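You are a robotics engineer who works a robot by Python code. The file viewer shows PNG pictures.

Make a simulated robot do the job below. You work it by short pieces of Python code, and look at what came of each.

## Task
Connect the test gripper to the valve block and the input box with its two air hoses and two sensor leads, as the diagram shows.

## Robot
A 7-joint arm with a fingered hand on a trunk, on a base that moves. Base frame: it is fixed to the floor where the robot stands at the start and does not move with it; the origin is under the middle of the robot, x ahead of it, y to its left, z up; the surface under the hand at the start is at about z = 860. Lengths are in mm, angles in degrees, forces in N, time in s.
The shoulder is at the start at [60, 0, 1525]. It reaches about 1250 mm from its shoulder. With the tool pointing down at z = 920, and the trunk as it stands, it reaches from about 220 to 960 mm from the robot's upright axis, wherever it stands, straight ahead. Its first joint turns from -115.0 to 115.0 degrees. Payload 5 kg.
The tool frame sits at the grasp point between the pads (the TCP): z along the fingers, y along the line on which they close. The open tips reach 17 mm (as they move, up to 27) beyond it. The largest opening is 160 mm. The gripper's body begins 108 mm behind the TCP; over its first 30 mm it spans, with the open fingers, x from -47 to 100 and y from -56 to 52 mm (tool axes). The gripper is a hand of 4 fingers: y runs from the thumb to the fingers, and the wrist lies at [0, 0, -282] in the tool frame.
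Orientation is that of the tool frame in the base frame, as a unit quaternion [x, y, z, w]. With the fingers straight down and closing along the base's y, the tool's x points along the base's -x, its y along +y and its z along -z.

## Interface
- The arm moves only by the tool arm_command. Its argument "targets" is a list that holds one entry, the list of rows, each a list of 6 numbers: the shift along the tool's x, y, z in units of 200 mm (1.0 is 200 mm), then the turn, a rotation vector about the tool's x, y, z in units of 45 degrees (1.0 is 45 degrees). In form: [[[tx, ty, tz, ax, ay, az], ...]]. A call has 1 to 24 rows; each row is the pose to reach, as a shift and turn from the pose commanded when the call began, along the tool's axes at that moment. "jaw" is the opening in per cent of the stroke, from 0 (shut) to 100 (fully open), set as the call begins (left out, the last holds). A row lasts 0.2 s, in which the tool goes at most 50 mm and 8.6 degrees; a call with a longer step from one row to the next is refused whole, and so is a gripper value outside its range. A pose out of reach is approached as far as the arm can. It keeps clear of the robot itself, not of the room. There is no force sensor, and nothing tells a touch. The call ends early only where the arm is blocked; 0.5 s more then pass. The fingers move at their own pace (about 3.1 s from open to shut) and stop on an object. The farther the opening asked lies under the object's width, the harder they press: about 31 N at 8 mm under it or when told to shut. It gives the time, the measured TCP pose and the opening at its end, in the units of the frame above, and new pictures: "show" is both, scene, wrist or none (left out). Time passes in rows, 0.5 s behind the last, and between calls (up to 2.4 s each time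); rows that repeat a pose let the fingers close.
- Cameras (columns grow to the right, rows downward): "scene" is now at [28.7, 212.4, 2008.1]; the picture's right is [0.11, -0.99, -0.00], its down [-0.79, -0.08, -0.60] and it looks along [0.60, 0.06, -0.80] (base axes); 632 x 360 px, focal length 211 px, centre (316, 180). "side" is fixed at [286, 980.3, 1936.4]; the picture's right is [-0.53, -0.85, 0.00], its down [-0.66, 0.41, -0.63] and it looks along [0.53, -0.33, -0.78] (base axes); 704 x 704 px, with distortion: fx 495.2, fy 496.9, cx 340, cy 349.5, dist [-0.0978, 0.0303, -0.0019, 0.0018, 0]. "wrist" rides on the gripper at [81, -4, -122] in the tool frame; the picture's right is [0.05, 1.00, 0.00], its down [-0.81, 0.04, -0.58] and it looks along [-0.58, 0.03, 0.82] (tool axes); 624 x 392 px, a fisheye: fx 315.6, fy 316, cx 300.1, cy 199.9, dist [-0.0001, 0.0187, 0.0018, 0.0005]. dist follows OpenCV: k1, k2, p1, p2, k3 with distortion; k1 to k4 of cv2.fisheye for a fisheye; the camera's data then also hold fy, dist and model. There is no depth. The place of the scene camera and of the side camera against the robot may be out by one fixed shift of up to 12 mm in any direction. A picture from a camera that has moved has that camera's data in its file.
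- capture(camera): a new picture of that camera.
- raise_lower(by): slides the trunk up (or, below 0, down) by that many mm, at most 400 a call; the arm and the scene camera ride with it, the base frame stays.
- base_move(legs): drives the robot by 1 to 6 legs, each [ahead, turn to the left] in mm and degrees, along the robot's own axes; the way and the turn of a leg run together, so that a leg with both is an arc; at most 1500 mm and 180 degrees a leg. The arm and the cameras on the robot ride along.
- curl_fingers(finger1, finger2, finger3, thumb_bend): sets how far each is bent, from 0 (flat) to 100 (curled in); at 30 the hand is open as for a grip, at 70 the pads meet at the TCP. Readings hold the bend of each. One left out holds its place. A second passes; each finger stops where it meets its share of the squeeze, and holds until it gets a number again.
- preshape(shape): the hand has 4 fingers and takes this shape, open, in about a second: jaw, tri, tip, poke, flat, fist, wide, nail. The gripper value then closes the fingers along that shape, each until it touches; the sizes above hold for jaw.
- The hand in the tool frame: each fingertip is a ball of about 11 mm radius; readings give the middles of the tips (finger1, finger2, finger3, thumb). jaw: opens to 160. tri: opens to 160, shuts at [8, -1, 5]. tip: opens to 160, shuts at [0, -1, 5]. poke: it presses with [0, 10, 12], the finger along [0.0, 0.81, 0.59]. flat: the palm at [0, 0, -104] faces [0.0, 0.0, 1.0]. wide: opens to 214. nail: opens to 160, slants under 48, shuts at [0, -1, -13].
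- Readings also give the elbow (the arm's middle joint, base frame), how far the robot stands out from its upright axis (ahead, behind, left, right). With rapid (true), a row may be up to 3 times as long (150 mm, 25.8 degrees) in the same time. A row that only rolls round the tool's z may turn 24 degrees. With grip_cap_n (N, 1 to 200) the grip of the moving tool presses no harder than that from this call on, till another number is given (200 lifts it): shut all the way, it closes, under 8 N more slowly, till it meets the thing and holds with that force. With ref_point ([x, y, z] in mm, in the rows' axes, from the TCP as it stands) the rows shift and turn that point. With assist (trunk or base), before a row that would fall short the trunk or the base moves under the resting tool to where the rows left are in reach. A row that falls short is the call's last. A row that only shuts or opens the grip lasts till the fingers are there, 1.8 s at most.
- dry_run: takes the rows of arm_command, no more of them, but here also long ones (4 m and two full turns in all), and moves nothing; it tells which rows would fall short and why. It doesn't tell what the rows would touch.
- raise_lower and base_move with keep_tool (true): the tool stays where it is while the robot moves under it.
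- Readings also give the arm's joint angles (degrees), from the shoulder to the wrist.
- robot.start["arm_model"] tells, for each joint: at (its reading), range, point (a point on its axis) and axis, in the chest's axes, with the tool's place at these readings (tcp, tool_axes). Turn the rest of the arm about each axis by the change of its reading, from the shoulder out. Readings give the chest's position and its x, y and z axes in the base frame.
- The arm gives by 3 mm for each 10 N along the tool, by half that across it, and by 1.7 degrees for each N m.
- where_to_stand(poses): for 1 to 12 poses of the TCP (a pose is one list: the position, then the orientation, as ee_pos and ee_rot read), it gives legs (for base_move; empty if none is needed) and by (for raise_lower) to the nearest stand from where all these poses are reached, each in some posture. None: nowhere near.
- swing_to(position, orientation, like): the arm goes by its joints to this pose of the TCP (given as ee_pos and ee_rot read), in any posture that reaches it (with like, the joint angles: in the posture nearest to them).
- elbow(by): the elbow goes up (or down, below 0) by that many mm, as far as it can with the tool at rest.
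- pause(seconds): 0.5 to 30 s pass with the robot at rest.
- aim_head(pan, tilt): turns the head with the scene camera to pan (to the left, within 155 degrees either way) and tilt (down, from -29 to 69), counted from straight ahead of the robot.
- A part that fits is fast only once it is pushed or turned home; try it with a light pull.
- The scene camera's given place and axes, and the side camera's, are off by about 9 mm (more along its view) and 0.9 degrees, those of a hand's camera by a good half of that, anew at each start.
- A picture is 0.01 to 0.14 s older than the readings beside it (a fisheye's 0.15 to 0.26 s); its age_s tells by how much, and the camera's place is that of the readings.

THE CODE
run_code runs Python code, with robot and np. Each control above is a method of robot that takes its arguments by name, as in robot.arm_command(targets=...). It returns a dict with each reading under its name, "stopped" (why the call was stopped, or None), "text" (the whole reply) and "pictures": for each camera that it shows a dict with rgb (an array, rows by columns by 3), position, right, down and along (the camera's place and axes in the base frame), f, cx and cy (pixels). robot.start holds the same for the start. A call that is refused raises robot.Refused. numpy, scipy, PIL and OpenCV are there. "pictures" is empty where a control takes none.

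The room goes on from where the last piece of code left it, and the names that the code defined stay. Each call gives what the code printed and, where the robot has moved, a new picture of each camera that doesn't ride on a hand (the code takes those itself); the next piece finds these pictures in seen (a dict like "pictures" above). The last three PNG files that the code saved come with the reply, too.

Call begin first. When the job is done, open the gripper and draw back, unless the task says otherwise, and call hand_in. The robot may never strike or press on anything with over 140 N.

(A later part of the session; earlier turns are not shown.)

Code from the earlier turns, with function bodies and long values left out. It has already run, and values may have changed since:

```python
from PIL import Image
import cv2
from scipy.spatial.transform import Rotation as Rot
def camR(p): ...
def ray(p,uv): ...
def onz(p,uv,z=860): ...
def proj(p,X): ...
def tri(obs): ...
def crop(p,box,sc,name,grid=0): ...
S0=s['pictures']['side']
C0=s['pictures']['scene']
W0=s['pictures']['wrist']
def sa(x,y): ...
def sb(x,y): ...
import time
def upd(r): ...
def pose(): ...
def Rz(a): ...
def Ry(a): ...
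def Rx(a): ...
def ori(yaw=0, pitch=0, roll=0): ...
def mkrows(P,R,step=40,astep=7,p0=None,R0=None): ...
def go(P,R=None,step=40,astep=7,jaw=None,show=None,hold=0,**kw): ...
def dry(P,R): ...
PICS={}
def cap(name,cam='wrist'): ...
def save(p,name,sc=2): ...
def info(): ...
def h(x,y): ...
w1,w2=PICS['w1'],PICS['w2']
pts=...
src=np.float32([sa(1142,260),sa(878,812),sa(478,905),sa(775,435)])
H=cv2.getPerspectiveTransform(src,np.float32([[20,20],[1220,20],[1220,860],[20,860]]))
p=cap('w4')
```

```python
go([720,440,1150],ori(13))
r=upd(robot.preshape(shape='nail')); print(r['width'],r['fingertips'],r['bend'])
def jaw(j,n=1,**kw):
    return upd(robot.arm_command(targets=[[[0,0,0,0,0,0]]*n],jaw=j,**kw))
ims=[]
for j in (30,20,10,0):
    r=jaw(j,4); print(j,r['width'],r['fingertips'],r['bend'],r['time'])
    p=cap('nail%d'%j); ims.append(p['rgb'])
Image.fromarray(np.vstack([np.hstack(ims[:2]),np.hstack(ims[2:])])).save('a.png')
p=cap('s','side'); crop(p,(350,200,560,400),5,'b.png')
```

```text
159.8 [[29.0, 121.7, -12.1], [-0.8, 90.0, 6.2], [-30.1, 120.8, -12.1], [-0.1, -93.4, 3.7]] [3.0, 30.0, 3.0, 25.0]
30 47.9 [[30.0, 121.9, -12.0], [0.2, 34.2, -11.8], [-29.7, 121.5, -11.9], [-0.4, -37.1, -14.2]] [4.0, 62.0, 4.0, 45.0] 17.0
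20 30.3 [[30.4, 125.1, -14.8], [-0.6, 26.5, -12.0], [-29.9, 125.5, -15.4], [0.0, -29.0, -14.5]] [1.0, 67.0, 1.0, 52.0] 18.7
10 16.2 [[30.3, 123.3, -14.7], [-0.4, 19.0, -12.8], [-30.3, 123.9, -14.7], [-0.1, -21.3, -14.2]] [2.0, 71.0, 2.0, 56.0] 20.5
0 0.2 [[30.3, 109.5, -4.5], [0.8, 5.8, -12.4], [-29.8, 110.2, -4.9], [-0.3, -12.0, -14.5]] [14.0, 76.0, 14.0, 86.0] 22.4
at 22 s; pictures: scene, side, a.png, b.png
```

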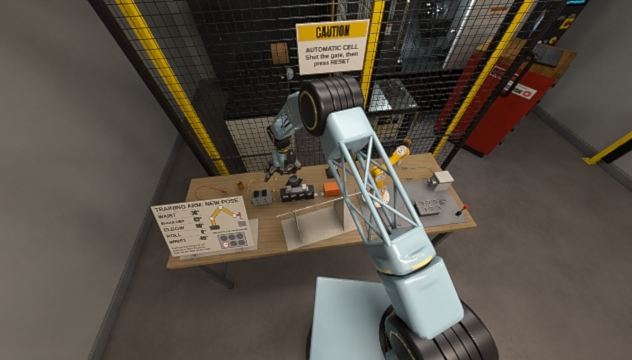

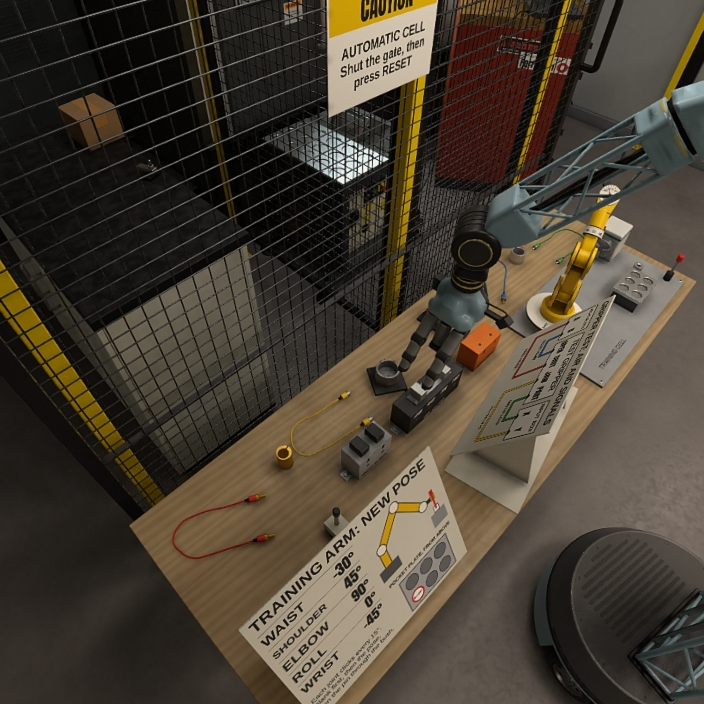

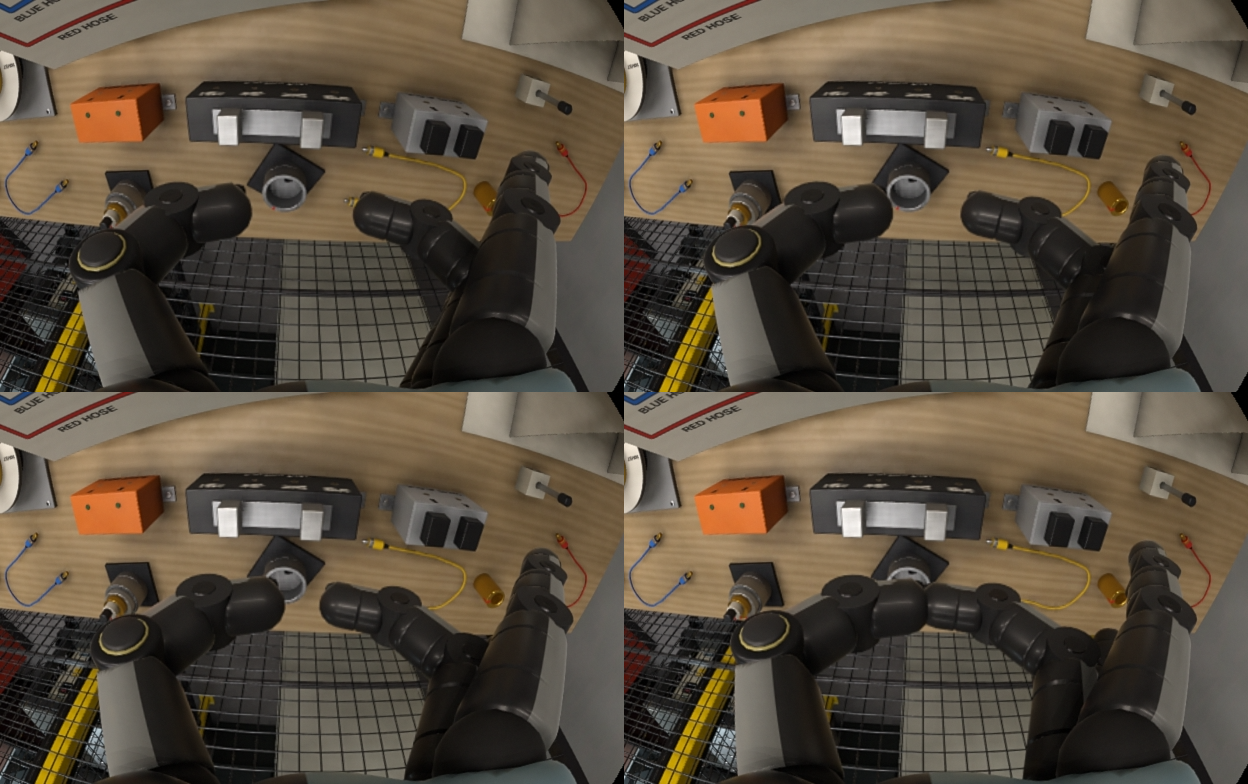

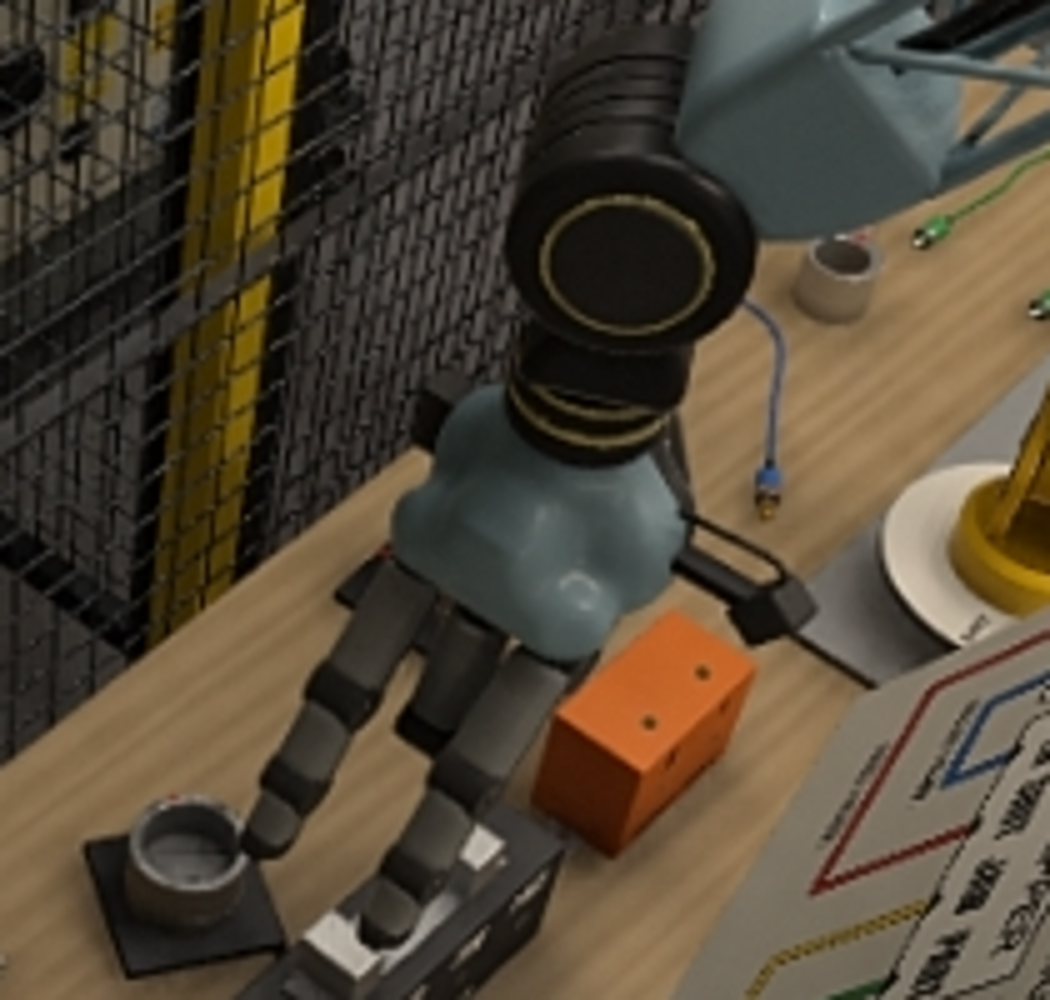

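```python
go([720,440,1180],ori(13))
ims=[];sd=[]
def both(n):
    p=cap(n); ims.append(p['rgb']); q=cap('s','side'); sd.append(np.array(crop(q,(370,240,526,396),4,None)))
r=upd(robot.preshape(shape='tip')); r=jaw(10,1); r=jaw(10,3); print('tip',r['width'],r['fingertips'],r['bend']); both('tip10')
r=upd(robot.curl_fingers(finger1=100,finger3=100)); r=upd(robot.pause(seconds=1.5)); print('curl',r['width'],r['fingertips'],r['bend']); both('tipcurl')
r=upd(robot.curl_fingers(finger1=0,finger3=0)); r=upd(robot.pause(seconds=2)); print('curl0',r['width'],r['fingertips'],r['bend']); both('tipflat')
r=upd(robot.preshape(shape='tri')); r=jaw(10,1); r=jaw(10,3); print('tri',r['width'],r['fingertips'],r['bend']); both('tri10')
Image.fromarray(np.vstack([np.hstack(ims[:2]),np.hstack(ims[2:])])).save('a.png')
Image.fromarray(np.vstack([np.hstack(sd[:2]),np.hstack(sd[2:])])).save('b.png')
```

```text
tip 15.3 [[30.0, 121.2, -11.6], [0.8, 17.7, 6.1], [-30.2, 121.3, -11.8], [-0.1, -20.8, 3.9]] [3.0, 66.0, 4.0, 66.0]
curl 19.5 [[29.7, -3.7, 5.4], [0.8, 17.7, 6.1], [-30.2, -2.5, 8.8], [-0.4, -21.5, 4.6]] [74.0, 66.0, 73.0, 66.0]
curl0 136.5 [[30.3, 125.8, -15.8], [0.8, 17.7, 6.1], [-30.1, 126.0, -15.9], [-0.6, -21.1, 4.0]] [0.0, 66.0, 0.0, 66.0]
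tri 16.3 [[30.1, 17.2, 6.4], [0.2, 18.7, 5.8], [-30.1, 124.8, -15.4], [-0.1, -20.9, 4.4]] [66.0, 66.0, 1.0, 66.0]
at 39 s; pictures: scene, side, a.png, b.png
```

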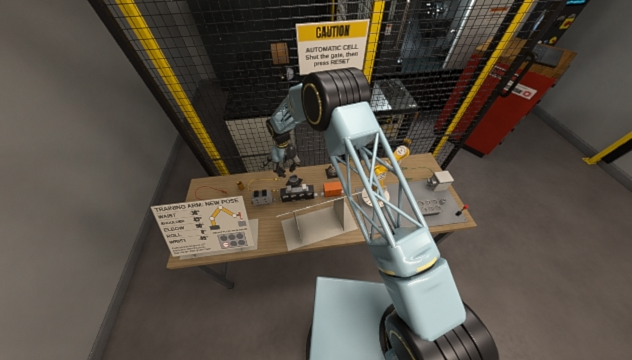

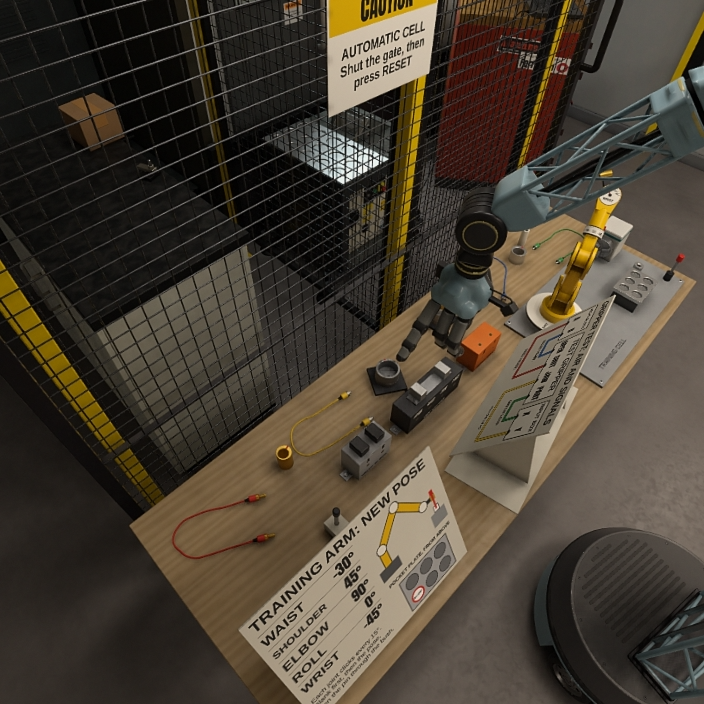

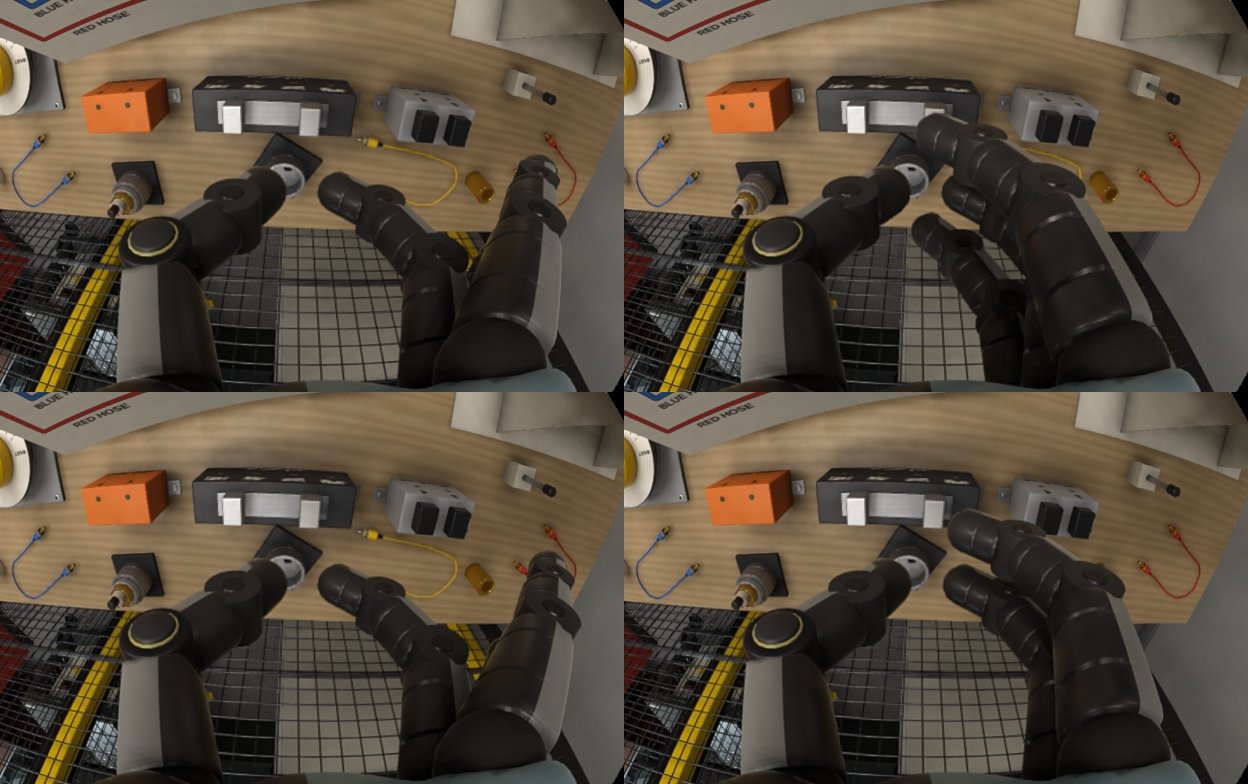

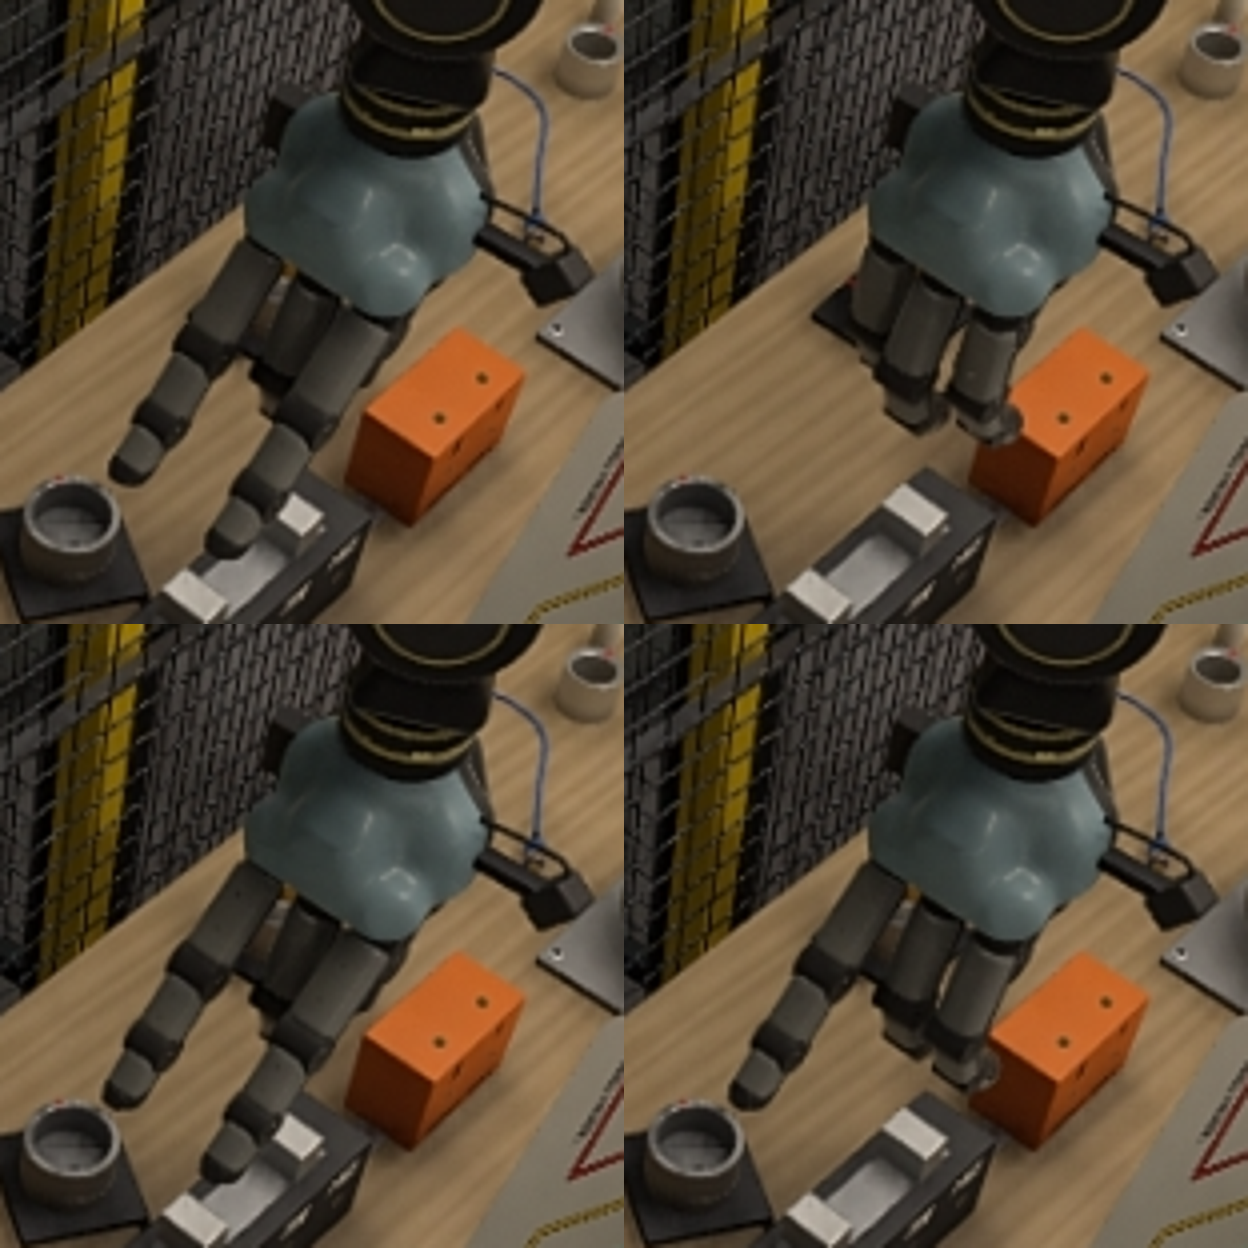

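```python
ims=[];sd=[]
r=upd(robot.preshape(shape='tip')); r=jaw(10,1); r=jaw(10,3); print('tip',r['width'],r['fingertips'],r['bend'])
for i in range(5):
    r=upd(robot.curl_fingers(finger3=100)); print('curl',r['time'],r['width'],r['fingertips'],r['bend'])
print(r['text'])
both('tipcurl')
r=upd(robot.preshape(shape='poke')); r=upd(robot.pause(seconds=2)); print('poke',r['width'],r['fingertips'],r['bend']); both('poke')
Image.fromarray(np.hstack(ims[:2])).save('a.png')
Image.fromarray(np.hstack(sd[:2])).save('b.png')
```

```text
tip 16.1 [[29.8, 124.9, -14.6], [-0.5, 17.4, 5.2], [-30.0, 125.4, -14.8], [0.3, -21.3, 4.8]] [1.0, 66.0, 1.0, 66.0]
curl 45.8 134.9 [[29.8, 124.9, -14.6], [-0.5, 17.4, 5.2], [-30.0, 72.6, 12.3], [0.3, -21.3, 4.8]] [1.0, 66.0, 38.0, 66.0]
curl 47.1 134.9 [[29.8, 124.9, -14.6], [-0.5, 17.4, 5.2], [-30.3, 16.6, 7.8], [0.3, -21.3, 4.8]] [1.0, 66.0, 67.0, 66.0]
curl 48.4 135.0 [[29.8, 124.9, -14.6], [-0.5, 17.4, 5.2], [-30.0, -22.1, -18.9], [0.3, -21.3, 4.8]] [1.0, 66.0, 86.0, 66.0]
curl 49.7 135.0 [[29.8, 124.9, -14.6], [-0.5, 17.4, 5.2], [-30.4, -26.7, -40.5], [0.3, -21.3, 4.8]] [1.0, 66.0, 95.0, 66.0]
curl 50.6 135.0 [[29.8, 124.9, -14.6], [-0.5, 17.4, 5.2], [-30.3, -25.2, -53.1], [0.3, -21.3, 4.8]] [1.0, 66.0, 100.0, 66.0]
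time: 50.6
ee_pos: [718.8, 438.8, 1181.6]
ee_rot: [-0.112, 0.994, 0.002, 0.0]
width: 135.0
shape: fingers
bend: [1.0, 66.0, 100.0, 66.0]
fingertips: [[29.8, 124.9, -14.6], [-0.5, 17.4, 5.2], [-30.3, -25.2, -53.1], [0.3, -21.3, 4.8]]
joint angles: [-28.2, 56.7, 8.7, 79.5, -10.0, 44.4, -62.7]
elbow: [444.9, 213.5, 1763.4]
trunk travel left (down, up): [-880.0, 110.0]
robot x, y, heading: [-0.6, -2.3, -0.1]
stands out: [789.0, 310.0, 571.0, 350.0]
chest position: [-0.5, -0.0, 1524.8]
chest axes: [[1.0, 0.0, -0.0001], [0.0, 1.0, -0.0003], [0.0001, 0.0003, 1.0]]
head pan, tilt: [6.1, 53.0]
poke 0.0 [[30.0, 14.8, -39.1], [0.3, 14.3, -39.0], [-30.0, 15.0, -39.4], [0.8, -0.1, 4.3]] [80.0, 81.0, 80.0, 35.0]
at 54 s; pictures: scene, side, a.png, b.png
```

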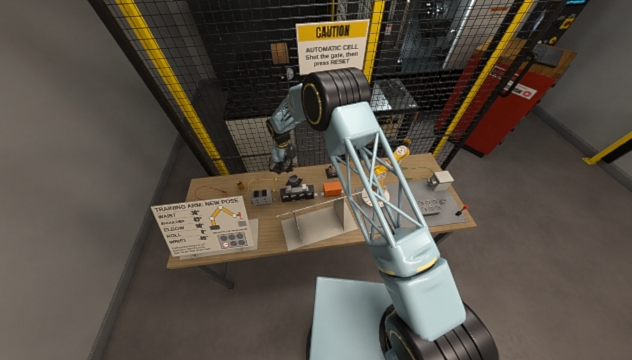

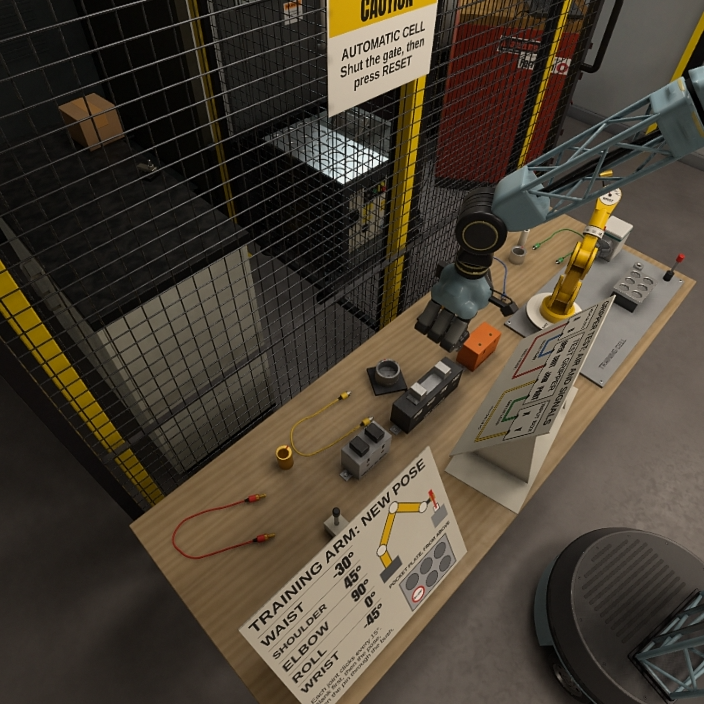

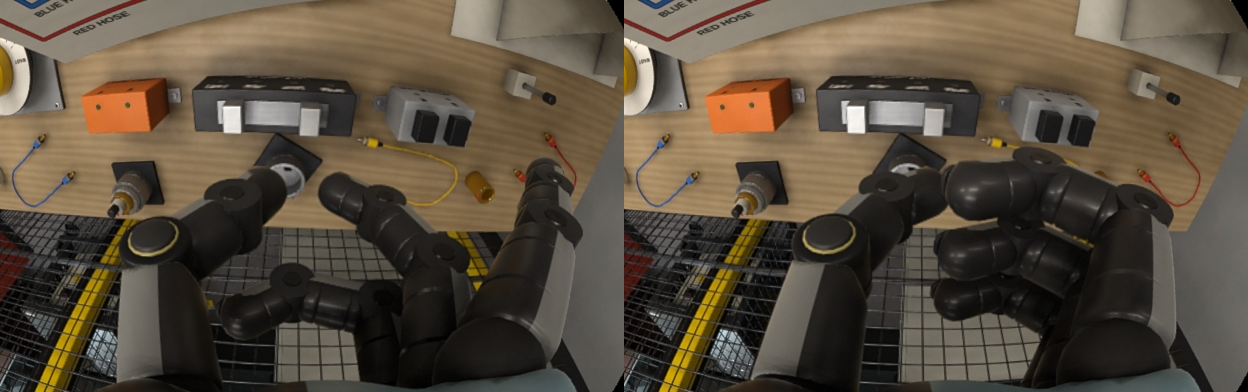

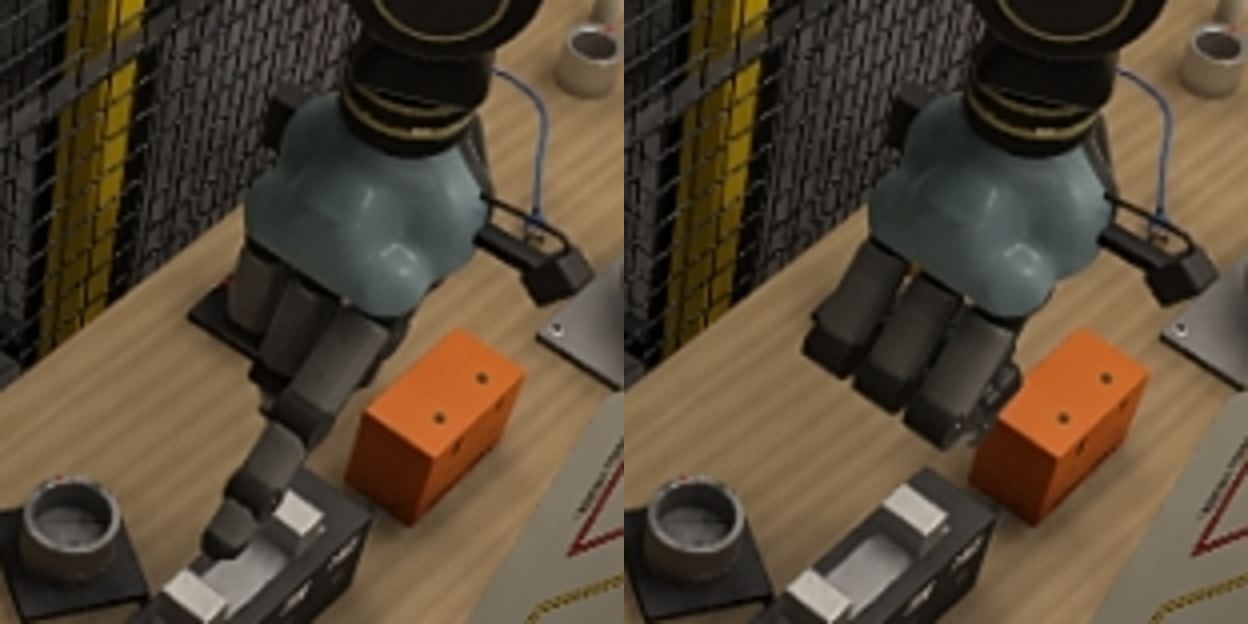

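```python
r=upd(robot.preshape(shape='tip')); r=jaw(100,1)
views=[([740,440,1150],ori(13,-20)),([760,480,1120],ori(50,-10)),([760,520,1120],ori(95,-10)),([740,440,1120],ori(50,10)),([720,440,1100],ori(13,15)),([740,400,1120],ori(-25,0)),([760,380,1120],ori(-60,-10)),([740,440,1120],ori(13,0,20)),([740,440,1120],ori(13,0,-15))]
ims=[]
for i,(P,R) in enumerate(views):
    t=dry(P,R)
    if not t.startswith('every'): print(i,t); continue
    go(P,R,hold=2); p=cap('c%d'%i); ims.append(p['rgb']); info()
while len(ims)<10: ims.append(np.zeros_like(ims[0]))
Image.fromarray(np.vstack([np.hstack(ims[i:i+2]) for i in range(0,10,2)])).save('a.png')
```

```text
pos [740.5, 440.2, 1150.6] rot [-0.113, 0.978, -0.02, -0.173] w 159.5 J [-26.4, 73.6, 11.0, 49.4, -4.6, 76.5, -70.1] elbow [494.3, 227.8, 1623.6] base [-0.6, -2.3, -0.1] chest [-0.8, -0.3, 1524.3]
pos [760.7, 481.1, 1118.8] rot [-0.418, 0.904, -0.036, -0.078] w 159.5 J [-29.8, 74.4, 13.1, 50.5, -16.7, 66.3, -97.0] elbow [482.5, 252.5, 1618.4] base [-0.6, -2.3, -0.1] chest [-0.6, 0.1, 1524.3]
pos [759.4, 519.0, 1119.5] rot [0.736, -0.672, 0.064, 0.061] w 159.5 J [-32.1, 75.2, 17.8, 49.7, -28.5, 64.8, -133.2] elbow [468.4, 272.5, 1609.5] base [-0.6, -2.3, -0.1] chest [-0.5, -0.0, 1524.3]
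pos [742.2, 439.6, 1120.3] rot [-0.421, 0.903, 0.035, 0.079] w 159.5 J [-23.2, 60.4, 13.3, 83.4, -17.2, 28.5, -96.7] elbow [474.4, 187.1, 1734.0] base [-0.6, -2.3, -0.1] chest [-0.6, -0.2, 1524.3]
pos [719.9, 439.0, 1099.8] rot [-0.112, 0.985, 0.018, 0.132] w 159.4 J [-39.5, 59.1, -5.5, 90.4, -4.1, 16.5, -61.9] elbow [410.4, 283.0, 1745.2] base [-0.6, -2.3, -0.1] chest [0.5, 0.6, 1525.1]
pos [738.6, 401.9, 1119.3] rot [0.216, 0.976, -0.001, -0.001] w 159.4 J [-35.4, 61.6, -7.7, 78.5, 10.4, 40.7, -41.3] elbow [439.8, 259.5, 1723.7] base [-0.6, -2.3, -0.1] chest [0.3, 1.0, 1523.8]
pos [760.2, 380.6, 1121.0] rot [0.498, 0.863, 0.042, -0.076] w 159.4 J [-30.2, 63.0, -8.7, 76.0, 25.4, 45.1, -22.6] elbow [462.5, 229.4, 1709.4] base [-0.6, -2.3, -0.1] chest [0.6, 0.9, 1524.1]
pos [741.0, 438.4, 1118.8] rot [-0.115, 0.978, 0.171, -0.017] w 159.4 J [-16.1, 63.4, 16.4, 79.7, 8.7, 34.3, -87.3] elbow [505.1, 140.0, 1714.7] base [-0.6, -2.3, -0.1] chest [-0.2, -0.2, 1524.9]
pos [739.8, 441.2, 1121.3] rot [-0.111, 0.986, -0.127, 0.013] w 159.4 J [-42.4, 67.1, -9.2, 67.3, -5.8, 52.6, -60.7] elbow [413.7, 317.2, 1680.4] base [-0.6, -2.3, -0.1] chest [-0.1, -0.1, 1524.9]
at 74 s; pictures: scene, side, a.png
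```

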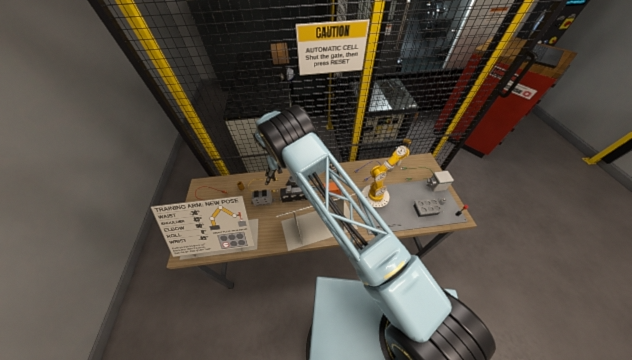

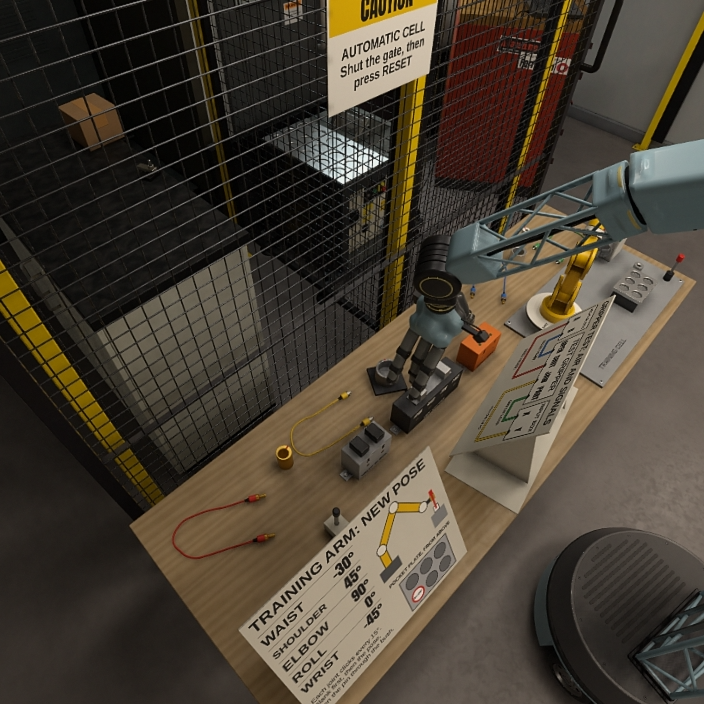

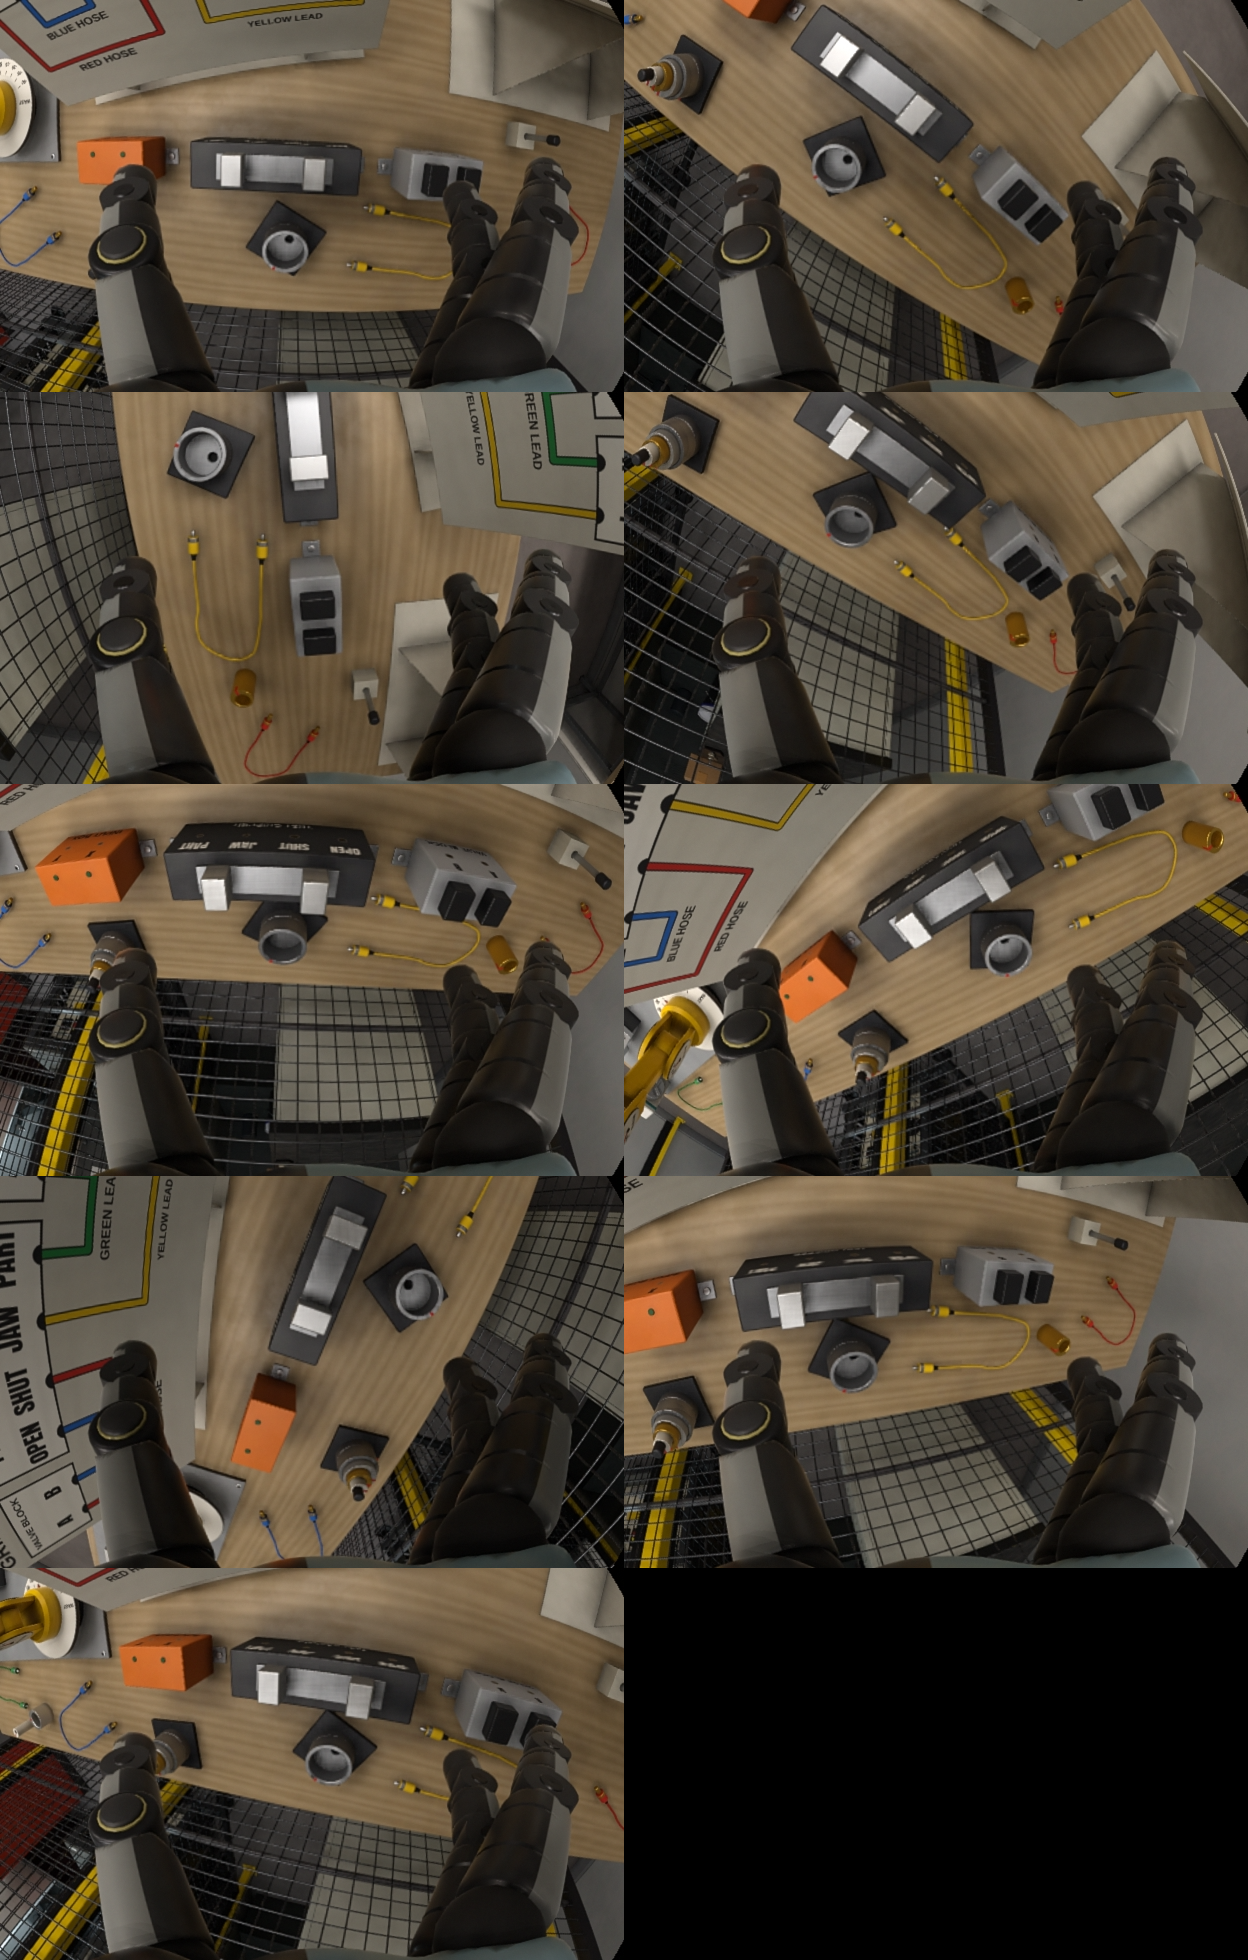

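```python
from scipy.optimize import least_squares
from scipy.sparse import lil_matrix
import itertools
names=['w1','w2','w3','w4','nail30','tip10']+['c%d'%i for i in range(9)]
# nominal mount from all pictures
ts=[PICS[n]['tR'].T@(PICS[n]['position']-PICS[n]['tp']) for n in names]
Rs=Rot.from_matrix([PICS[n]['tR'].T@camR(PICS[n]) for n in names])
T0=np.mean(ts,0); RC0=Rs.mean().as_matrix()
print(np.round(T0,2).tolist(),np.std(ts,0).tolist(),np.round(RC0,4).tolist())
sift=cv2.SIFT_create(contrastThreshold=0.015)
F={}
for n in names:
    g=cv2.cvtColor(PICS[n]['rgb'],cv2.COLOR_RGB2GRAY); g2=cv2.resize(g,None,fx=2,fy=2,interpolation=cv2.INTER_CUBIC)
    k,d=sift.detectAndCompute(g2,None)
    uv=np.array([q.pt for q in k])/2-0.25-0.125
    X=onz(PICS[n],uv,880)
    u=(X[:,0]*np.cos(np.radians(13))+X[:,1]*np.sin(np.radians(13)))
    ok=(u<1090)&(u>500)&(ray(PICS[n],uv)[:,2]<-0.3)
    fm=((uv[:,1]>155)&(((uv[:,0]>80)&(uv[:,0]<215))|((uv[:,0]>405)&(uv[:,0]<585))))|(uv[:,1]>360)
    if n.startswith('w'): fm|=(uv[:,1]>128)&(uv[:,0]>450)&(uv[:,0]<560)
    if n in('nail30','tip10'): fm|=uv[:,1]>160
    ok&=~fm
    F[n]=(uv[ok],d[ok])
par={}
def find(a):
    while par.setdefault(a,a)!=a: a=par[a]
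    return a
bf=cv2.BFMatcher()
for a,b in itertools.combinations(names,2):
    m=bf.knnMatch(F[a][1],F[b][1],k=2)
    for x,y in m:
        if x.distance<0.72*y.distance:
            X,e=tri([(PICS[a],F[a][0][x.queryIdx]),(PICS[b],F[b][0][x.trainIdx])])
            if max(np.abs(e).max(),0)<5 and 820<X[2]<1200: par[find((a,x.queryIdx))]=find((b,x.trainIdx))
tr={}
for k in list(par): tr.setdefault(find(k),[]).append(k)
tracks=[]
for t in tr.values():
    if len(t)>=3 and len({a for a,_ in t})==len(t):
        o=[(a,F[a][0][i]) for a,i in t]
        X,e=tri([(PICS[a],u) for a,u in o])
        if np.abs(e).max()<7: tracks.append((X,o))
print(len(tracks),sum(len(o) for _,o in tracks),{n:sum(a==n for _,o in tracks for a,_ in o) for n in names})
def fish(c,p=W0):
    r=np.hypot(c[:,0],c[:,1]); th=np.arctan2(r,c[:,2]); k=p['dist']
    td=th*(1+k[0]*th**2+k[1]*th**4+k[2]*th**6+k[3]*th**8)
    return np.c_[p['f']*td*c[:,0]/r+p['cx'],p['fy']*td*c[:,1]/r+p['cy']]
def BA(names,tracks,pp=True):
    vi=np.array([names.index(a) for _,o in tracks for a,_ in o]); ti=np.array([i for i,(_,o) in enumerate(tracks) for _ in o]); UV=np.array([u for _,o in tracks for _,u in o])
    nv=len(names);nt=len(tracks)
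    Rt=np.array([Rot.from_matrix(camR(PICS[n])@RC0.T).as_matrix() for n in names]); Pt=np.array([PICS[n]['tp'] for n in names])
    def f(x):
        T=T0+x[:3]; RC=RC0@Rot.from_rotvec(x[3:6],degrees=True).as_matrix(); dv=x[8:8+6*nv].reshape(-1,6); X=x[8+6*nv:].reshape(-1,3)
        R=Rt@Rot.from_rotvec(dv[:,3:],degrees=True).as_matrix(); P=Pt+dv[:,:3]
        c=(np.einsum('nji,nj->ni',R[vi],X[ti]-P[vi])-T)@RC
        e=(fish(c)+x[6:8]-UV).ravel()/0.3
        return np.r_[e,(dv/[.5,.5,.5,.12,.12,.12]).ravel(),x[:3]/5,x[3:6]/.7,x[6:8]/(0.5 if pp else 0.01)]
    x0=np.r_[np.zeros(8+6*nv),np.array([X for X,_ in tracks]).ravel()]
    m=len(f(x0)); J=lil_matrix((m,len(x0)),dtype=int)
    for k in range(len(vi)):
        J[2*k:2*k+2,:8]=1;J[2*k:2*k+2,8+6*vi[k]:14+6*vi[k]]=1;J[2*k:2*k+2,8+6*nv+3*ti[k]:11+6*nv+3*ti[k]]=1
    o=2*len(vi)
    for k in range(6*nv): J[o+k,8+k]=1
    for k in range(8): J[o+6*nv+k,k]=1
    from scipy.optimize._numdiff import approx_derivative,group_columns
    from scipy.sparse.linalg import spsolve
    from scipy.sparse import diags
    g=group_columns(J); x=x0
    for it in range(15):
        r=f(x); A=approx_derivative(f,x,method='2-point',abs_step=1e-4,sparsity=(J,g))
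        w=np.ones(m); e=np.linalg.norm(r[:o].reshape(-1,2),axis=1); w[:o]=np.repeat(1/(1+(e/(2 if it>3 else 8))**2),2)
        Hh=(A.T@diags(w)@A).tocsc(); x=x-spsolve(Hh+1e-6*diags(np.ones(len(x))),A.T@(w*r))
    cov=np.linalg.inv(Hh.toarray()+1e-6*np.eye(len(x)))
    return x,e*.3,np.sqrt(np.diag(cov))[:8]
t=time.time();x,e,sd_=BA(names,tracks)
print(time.time()-t,np.round(x[:8],2).tolist(),np.round(sd_,2).tolist(),np.median(e)); print(np.round(x[8:8+6*len(names)].reshape(-1,6),2).tolist())
```

```text
[81.56, -4.0, -122.54] [0.9725319142859213, 0.9951919080879034, 1.1250123932016025] [[0.0511, -0.8152, -0.5769], [0.9987, 0.0414, 0.03], [-0.0006, -0.5777, 0.8162]]
466 2016 {'w1': 18, 'w2': 124, 'w3': 211, 'w4': 154, 'nail30': 248, 'tip10': 226, 'c0': 166, 'c1': 56, 'c2': 33, 'c3': 83, 'c4': 172, 'c5': 167, 'c6': 68, 'c7': 137, 'c8': 153}
2.390897274017334 [6.42, -2.24, -9.53, 0.59, 0.5, -0.02, -0.37, -0.26] [0.37, 0.39, 0.86, 0.08, 0.1, 0.11, 0.37, 0.39] 0.2573102503470991
[[0.05, 0.27, -0.24, -0.02, -0.07, 0.03], [0.05, 0.04, 1.05, -0.04, -0.08, -0.08], [-0.37, 0.8, -1.59, -0.07, -0.01, 0.06], [-1.03, -0.01, 1.28, 0.04, 0.16, -0.03], [-0.11, -0.52, 0.6, -0.05, -0.02, -0.02], [0.73, 0.46, 0.35, 0.06, -0.06, -0.01], [1.09, -0.33, -1.23, 0.13, 0.14, 0.02], [0.25, -0.39, -0.3, 0.21, -0.05, -0.02], [0.54, -0.4, -0.21, 0.17, -0.06, 0.02], [0.46, -0.26, -0.02, -0.13, 0.03, 0.07], [-0.93, 1.25, 0.01, -0.05, 0.21, -0.28], [0.31, -0.4, -0.1, -0.17, -0.18, 0.21], [-0.34, -0.42, -0.31, 0.03, -0.02, 0.13], [-0.37, 0.54, 0.46, -0.04, 0.04, -0.13], [-0.32, -0.62, 0.26, -0.08, 0.0, 0.0]]
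at 74 s; pictures: none, as the robot has not moved
```

```python
from PIL import ImageDraw
def BA2(names,tracks,sf=0.001,extra=None):
    vi=np.array([names.index(a) for _,o in tracks for a,_ in o]); ti=np.array([i for i,(_,o) in enumerate(tracks) for _ in o]); UV=np.array([u for _,o in tracks for _,u in o])
    nv=len(names);nt=len(tracks)
    Rt=np.array([Rot.from_matrix([camR(PICS[n])@RC0.T,PICS[n]['tR']]).mean().as_matrix() for n in names])
    Pt=np.array([(PICS[n]['tp']+PICS[n]['position']-Rt[i]@T0)/2 for i,n in enumerate(names)])
    c0=np.array([W0['cx'],W0['cy']])
    def f(x):
        T=T0+x[:3]; RC=RC0@Rot.from_rotvec(x[3:6],degrees=True).as_matrix(); dv=x[9:9+6*nv].reshape(-1,6); X=x[9+6*nv:].reshape(-1,3)
        R=Rt@Rot.from_rotvec(dv[:,3:],degrees=True).as_matrix(); P=Pt+dv[:,:3]
        c=(np.einsum('nji,nj->ni',R[vi],X[ti]-P[vi])-T)@RC
        e=((fish(c)-c0)*(1+x[8]/100)+c0+x[6:8]-UV).ravel()/0.3
        return np.r_[e,(dv/[.6,.6,.6,.1,.1,.1]).ravel(),x[:3]/8,x[3:6]/.7,x[6:8]/1,x[8]/sf]
    x0=np.r_[np.zeros(9+6*nv),np.array([X for X,_ in tracks]).ravel()]
    m=len(f(x0)); J=lil_matrix((m,len(x0)),dtype=int)
    for k in range(len(vi)):
        J[2*k:2*k+2,:9]=1;J[2*k:2*k+2,9+6*vi[k]:15+6*vi[k]]=1;J[2*k:2*k+2,9+6*nv+3*ti[k]:12+6*nv+3*ti[k]]=1
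    o=2*len(vi)
    for k in range(6*nv): J[o+k,9+k]=1
    for k in range(9): J[o+6*nv+k,k]=1
    from scipy.optimize._numdiff import approx_derivative,group_columns
    from scipy.sparse.linalg import spsolve
    from scipy.sparse import diags
    g=group_columns(J); x=x0
    for it in range(15):
        r=f(x); A=approx_derivative(f,x,method='2-point',abs_step=1e-4,sparsity=(J,g))
        w=np.ones(m); e=np.linalg.norm(r[:o].reshape(-1,2),axis=1); w[:o]=np.repeat(1/(1+(e/(2 if it>3 else 8))**2),2)
        Hh=(A.T@diags(w)@A).tocsc(); x=x-spsolve(Hh+1e-6*diags(np.ones(len(x))),A.T@(w*r))
    cov=np.linalg.inv(Hh.toarray()+1e-6*np.eye(len(x)))
    dv=x[9:9+6*nv].reshape(-1,6)
    return x,e*.3,np.sqrt(np.diag(cov))[:9],Pt+dv[:,:3],Rt@Rot.from_rotvec(dv[:,3:],degrees=True).as_matrix()
for sf in (3,0.001):
    x,e,sd_,Pv,Rv=BA2(names,tracks,sf)
    print(np.round(x[:9],2).tolist(),np.round(sd_,2).tolist(),np.median(e),np.std(x[9:9+6*len(names)].reshape(-1,6),0).round(2).tolist())
CAL={}
def setcal(x): CAL.update(T=T0+x[:3],RC=RC0@Rot.from_rotvec(x[3:6],degrees=True).as_matrix(),dc=x[6:8].copy(),k=1+x[8]/100)
setcal(x)
def mkcam(P,R,rgb=None):
    M=R@CAL['RC']
    return dict(position=P+R@CAL['T'],right=M[:,0],down=M[:,1],along=M[:,2],f=W0['f']*CAL['k'],fy=W0['fy']*CAL['k'],cx=W0['cx']+CAL['dc'][0],cy=W0['cy']+CAL['dc'][1],dist=W0['dist'],model='fisheye',rgb=rgb,P=P,R=R)
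def fix(p):
    R=Rot.from_matrix([camR(p)@RC0.T,p['tR']]).mean().as_matrix(); P=(p['tp']+p['position']-R@T0)/2
    return mkcam(P,R,p['rgb'])
def ball(cam,c,r,n=40):
    d=np.array(c,float)-cam['position']; L=np.linalg.norm(d); d/=L; a=np.cross(d,[1,0.1,0]);a/=np.linalg.norm(a);b=np.cross(d,a)
    t=np.linspace(0,2*np.pi,n); s=r/L
    return proj(cam,cam['position']+L*(d*np.sqrt(1-s*s)+s*(np.outer(np.cos(t),a)+np.outer(np.sin(t),b))))
def overlay(rgb,box,sc,items,name=None,grid=20,gain=1):
    im=crop(np.clip(255*(rgb/255.)**(1/gain),0,255).astype(np.uint8),box,sc,None,grid); d=ImageDraw.Draw(im)
    for uv,col in items:
        uv=(np.array(uv).reshape(-1,2)+.5-box[:2])*sc
        if len(uv)==1:
            a,b=uv[0]; d.line([(a-6,b),(a+6,b)],fill=col); d.line([(a,b-6),(a,b+6)],fill=col)
        else: d.line([tuple(q) for q in uv],fill=col)
    if name: im.save(name)
    return im
TC=mkcam(np.zeros(3),np.eye(3)); TN=dict(W0,position=T0,right=RC0[:,0],down=RC0[:,1],along=RC0[:,2])
it=[]
for c in ([0,17.6,5.7],[0,-21,4.3],[30,125,-15],[-30,-25.2,-53.1]):
    it+=[(ball(TC,c,11),(0,255,0)),(ball(TN,c,11),(255,0,0))]
overlay(PICS['tipcurl']['rgb'],(190,130,600,360),3,it,'a.png',gain=1.6)
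```

```text
[6.5, -2.28, -9.71, 0.7, 0.42, 0.13, -0.58, -0.47, 0.16] [0.45, 0.42, 1.03, 0.09, 0.11, 0.1, 0.49, 0.52, 0.11] 0.25383407928376195 [0.63, 0.56, 0.85, 0.08, 0.08, 0.08]
[6.27, -2.23, -9.32, 0.68, 0.41, 0.13, -0.6, -0.45, 0.0] [0.42, 0.42, 1.0, 0.09, 0.11, 0.1, 0.49, 0.52, 0.0] 0.2559126253894145 [0.63, 0.56, 0.86, 0.08, 0.08, 0.09]
at 74 s; pictures: a.png
```

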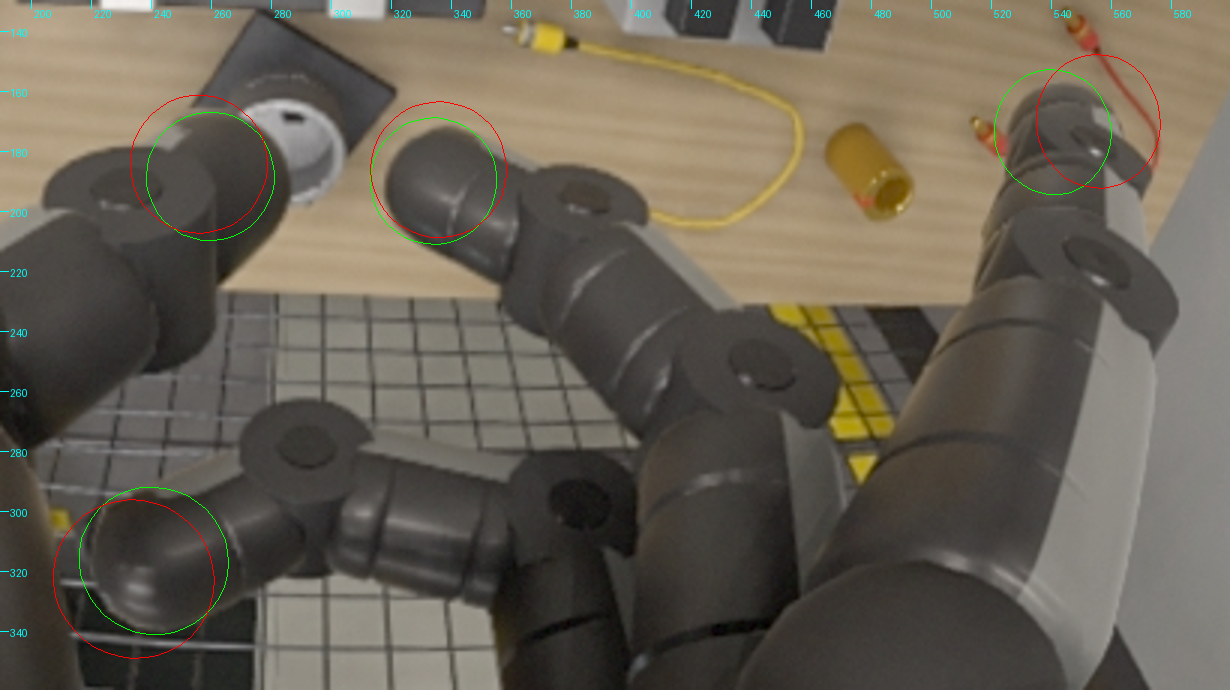

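```python
CAM={n:mkcam(Pv[i],Rv[i],PICS[n]['rgb']) for i,n in enumerate(names)}
def shot(n):
    p=cap(n); CAM[n]=fix(p); return CAM[n]
r=upd(robot.preshape(shape='tip')); r=jaw(45,1)
ims=[]
go([720,440,1080],ori(13,0))
for i,(P,R) in enumerate([([715,430,1010],ori(13,10)),([745,330,1020],ori(13,10)),([770,230,1030],ori(13,10)),([745,330,1050],ori(13,0)),([690,560,1040],ori(13,10)),([670,640,1030],ori(13,5))]):
    t=dry(P,R)
    if not t.startswith('every'): print(i,t); continue
    go(P,R,hold=2); p=shot('d%d'%i); ims.append(p['rgb']); info()
while len(ims)<6: ims.append(np.zeros_like(ims[0]))
Image.fromarray(np.vstack([np.hstack(ims[i:i+2]) for i in range(0,6,2)])).save('a.png')
```

```text
pos [714.6, 430.3, 1007.7] rot [-0.113, 0.99, 0.012, 0.083] w 72.3 J [-36.6, 68.0, -3.3, 83.2, -1.0, 19.7, -66.5] elbow [446.9, 283.5, 1671.9] base [-0.6, -2.3, -0.1] chest [0.6, 0.8, 1521.6]
pos [745.5, 328.6, 1020.5] rot [-0.114, 0.99, 0.012, 0.087] w 72.3 J [-27.4, 65.1, -1.3, 88.9, -4.3, 16.1, -72.1] elbow [477.1, 217.2, 1697.1] base [-0.6, -2.3, -0.1] chest [-0.3, -0.6, 1524.1]
pos [769.9, 231.5, 1031.8] rot [-0.113, 0.99, 0.009, 0.089] w 72.4 J [-18.6, 63.3, -0.2, 92.1, -3.2, 14.6, -81.6] elbow [504.3, 146.6, 1709.1] base [-0.6, -2.3, -0.1] chest [-1.3, -0.2, 1524.5]
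pos [744.5, 330.0, 1049.6] rot [-0.114, 0.993, -0.004, 0.0] w 72.4 J [-25.3, 65.4, 0.8, 81.4, -2.0, 33.4, -75.8] elbow [486.3, 200.7, 1693.0] base [-0.6, -2.3, -0.1] chest [-0.3, 1.5, 1525.4]
pos [689.6, 560.5, 1038.8] rot [-0.109, 0.99, 0.01, 0.086] w 72.4 J [-45.8, 70.0, -4.3, 72.4, -2.3, 29.1, -56.1] elbow [399.9, 345.2, 1654.4] base [-0.6, -2.3, -0.1] chest [-0.2, 1.0, 1525.4]
pos [670.9, 639.6, 1031.4] rot [-0.114, 0.993, 0.006, 0.043] w 72.4 J [-48.5, 76.9, -2.8, 55.9, 0.0, 43.1, -55.1] elbow [390.1, 366.4, 1594.5] base [-0.6, -2.3, -0.1] chest [0.5, 2.0, 1521.8]
at 88 s; pictures: scene, side, a.png
```

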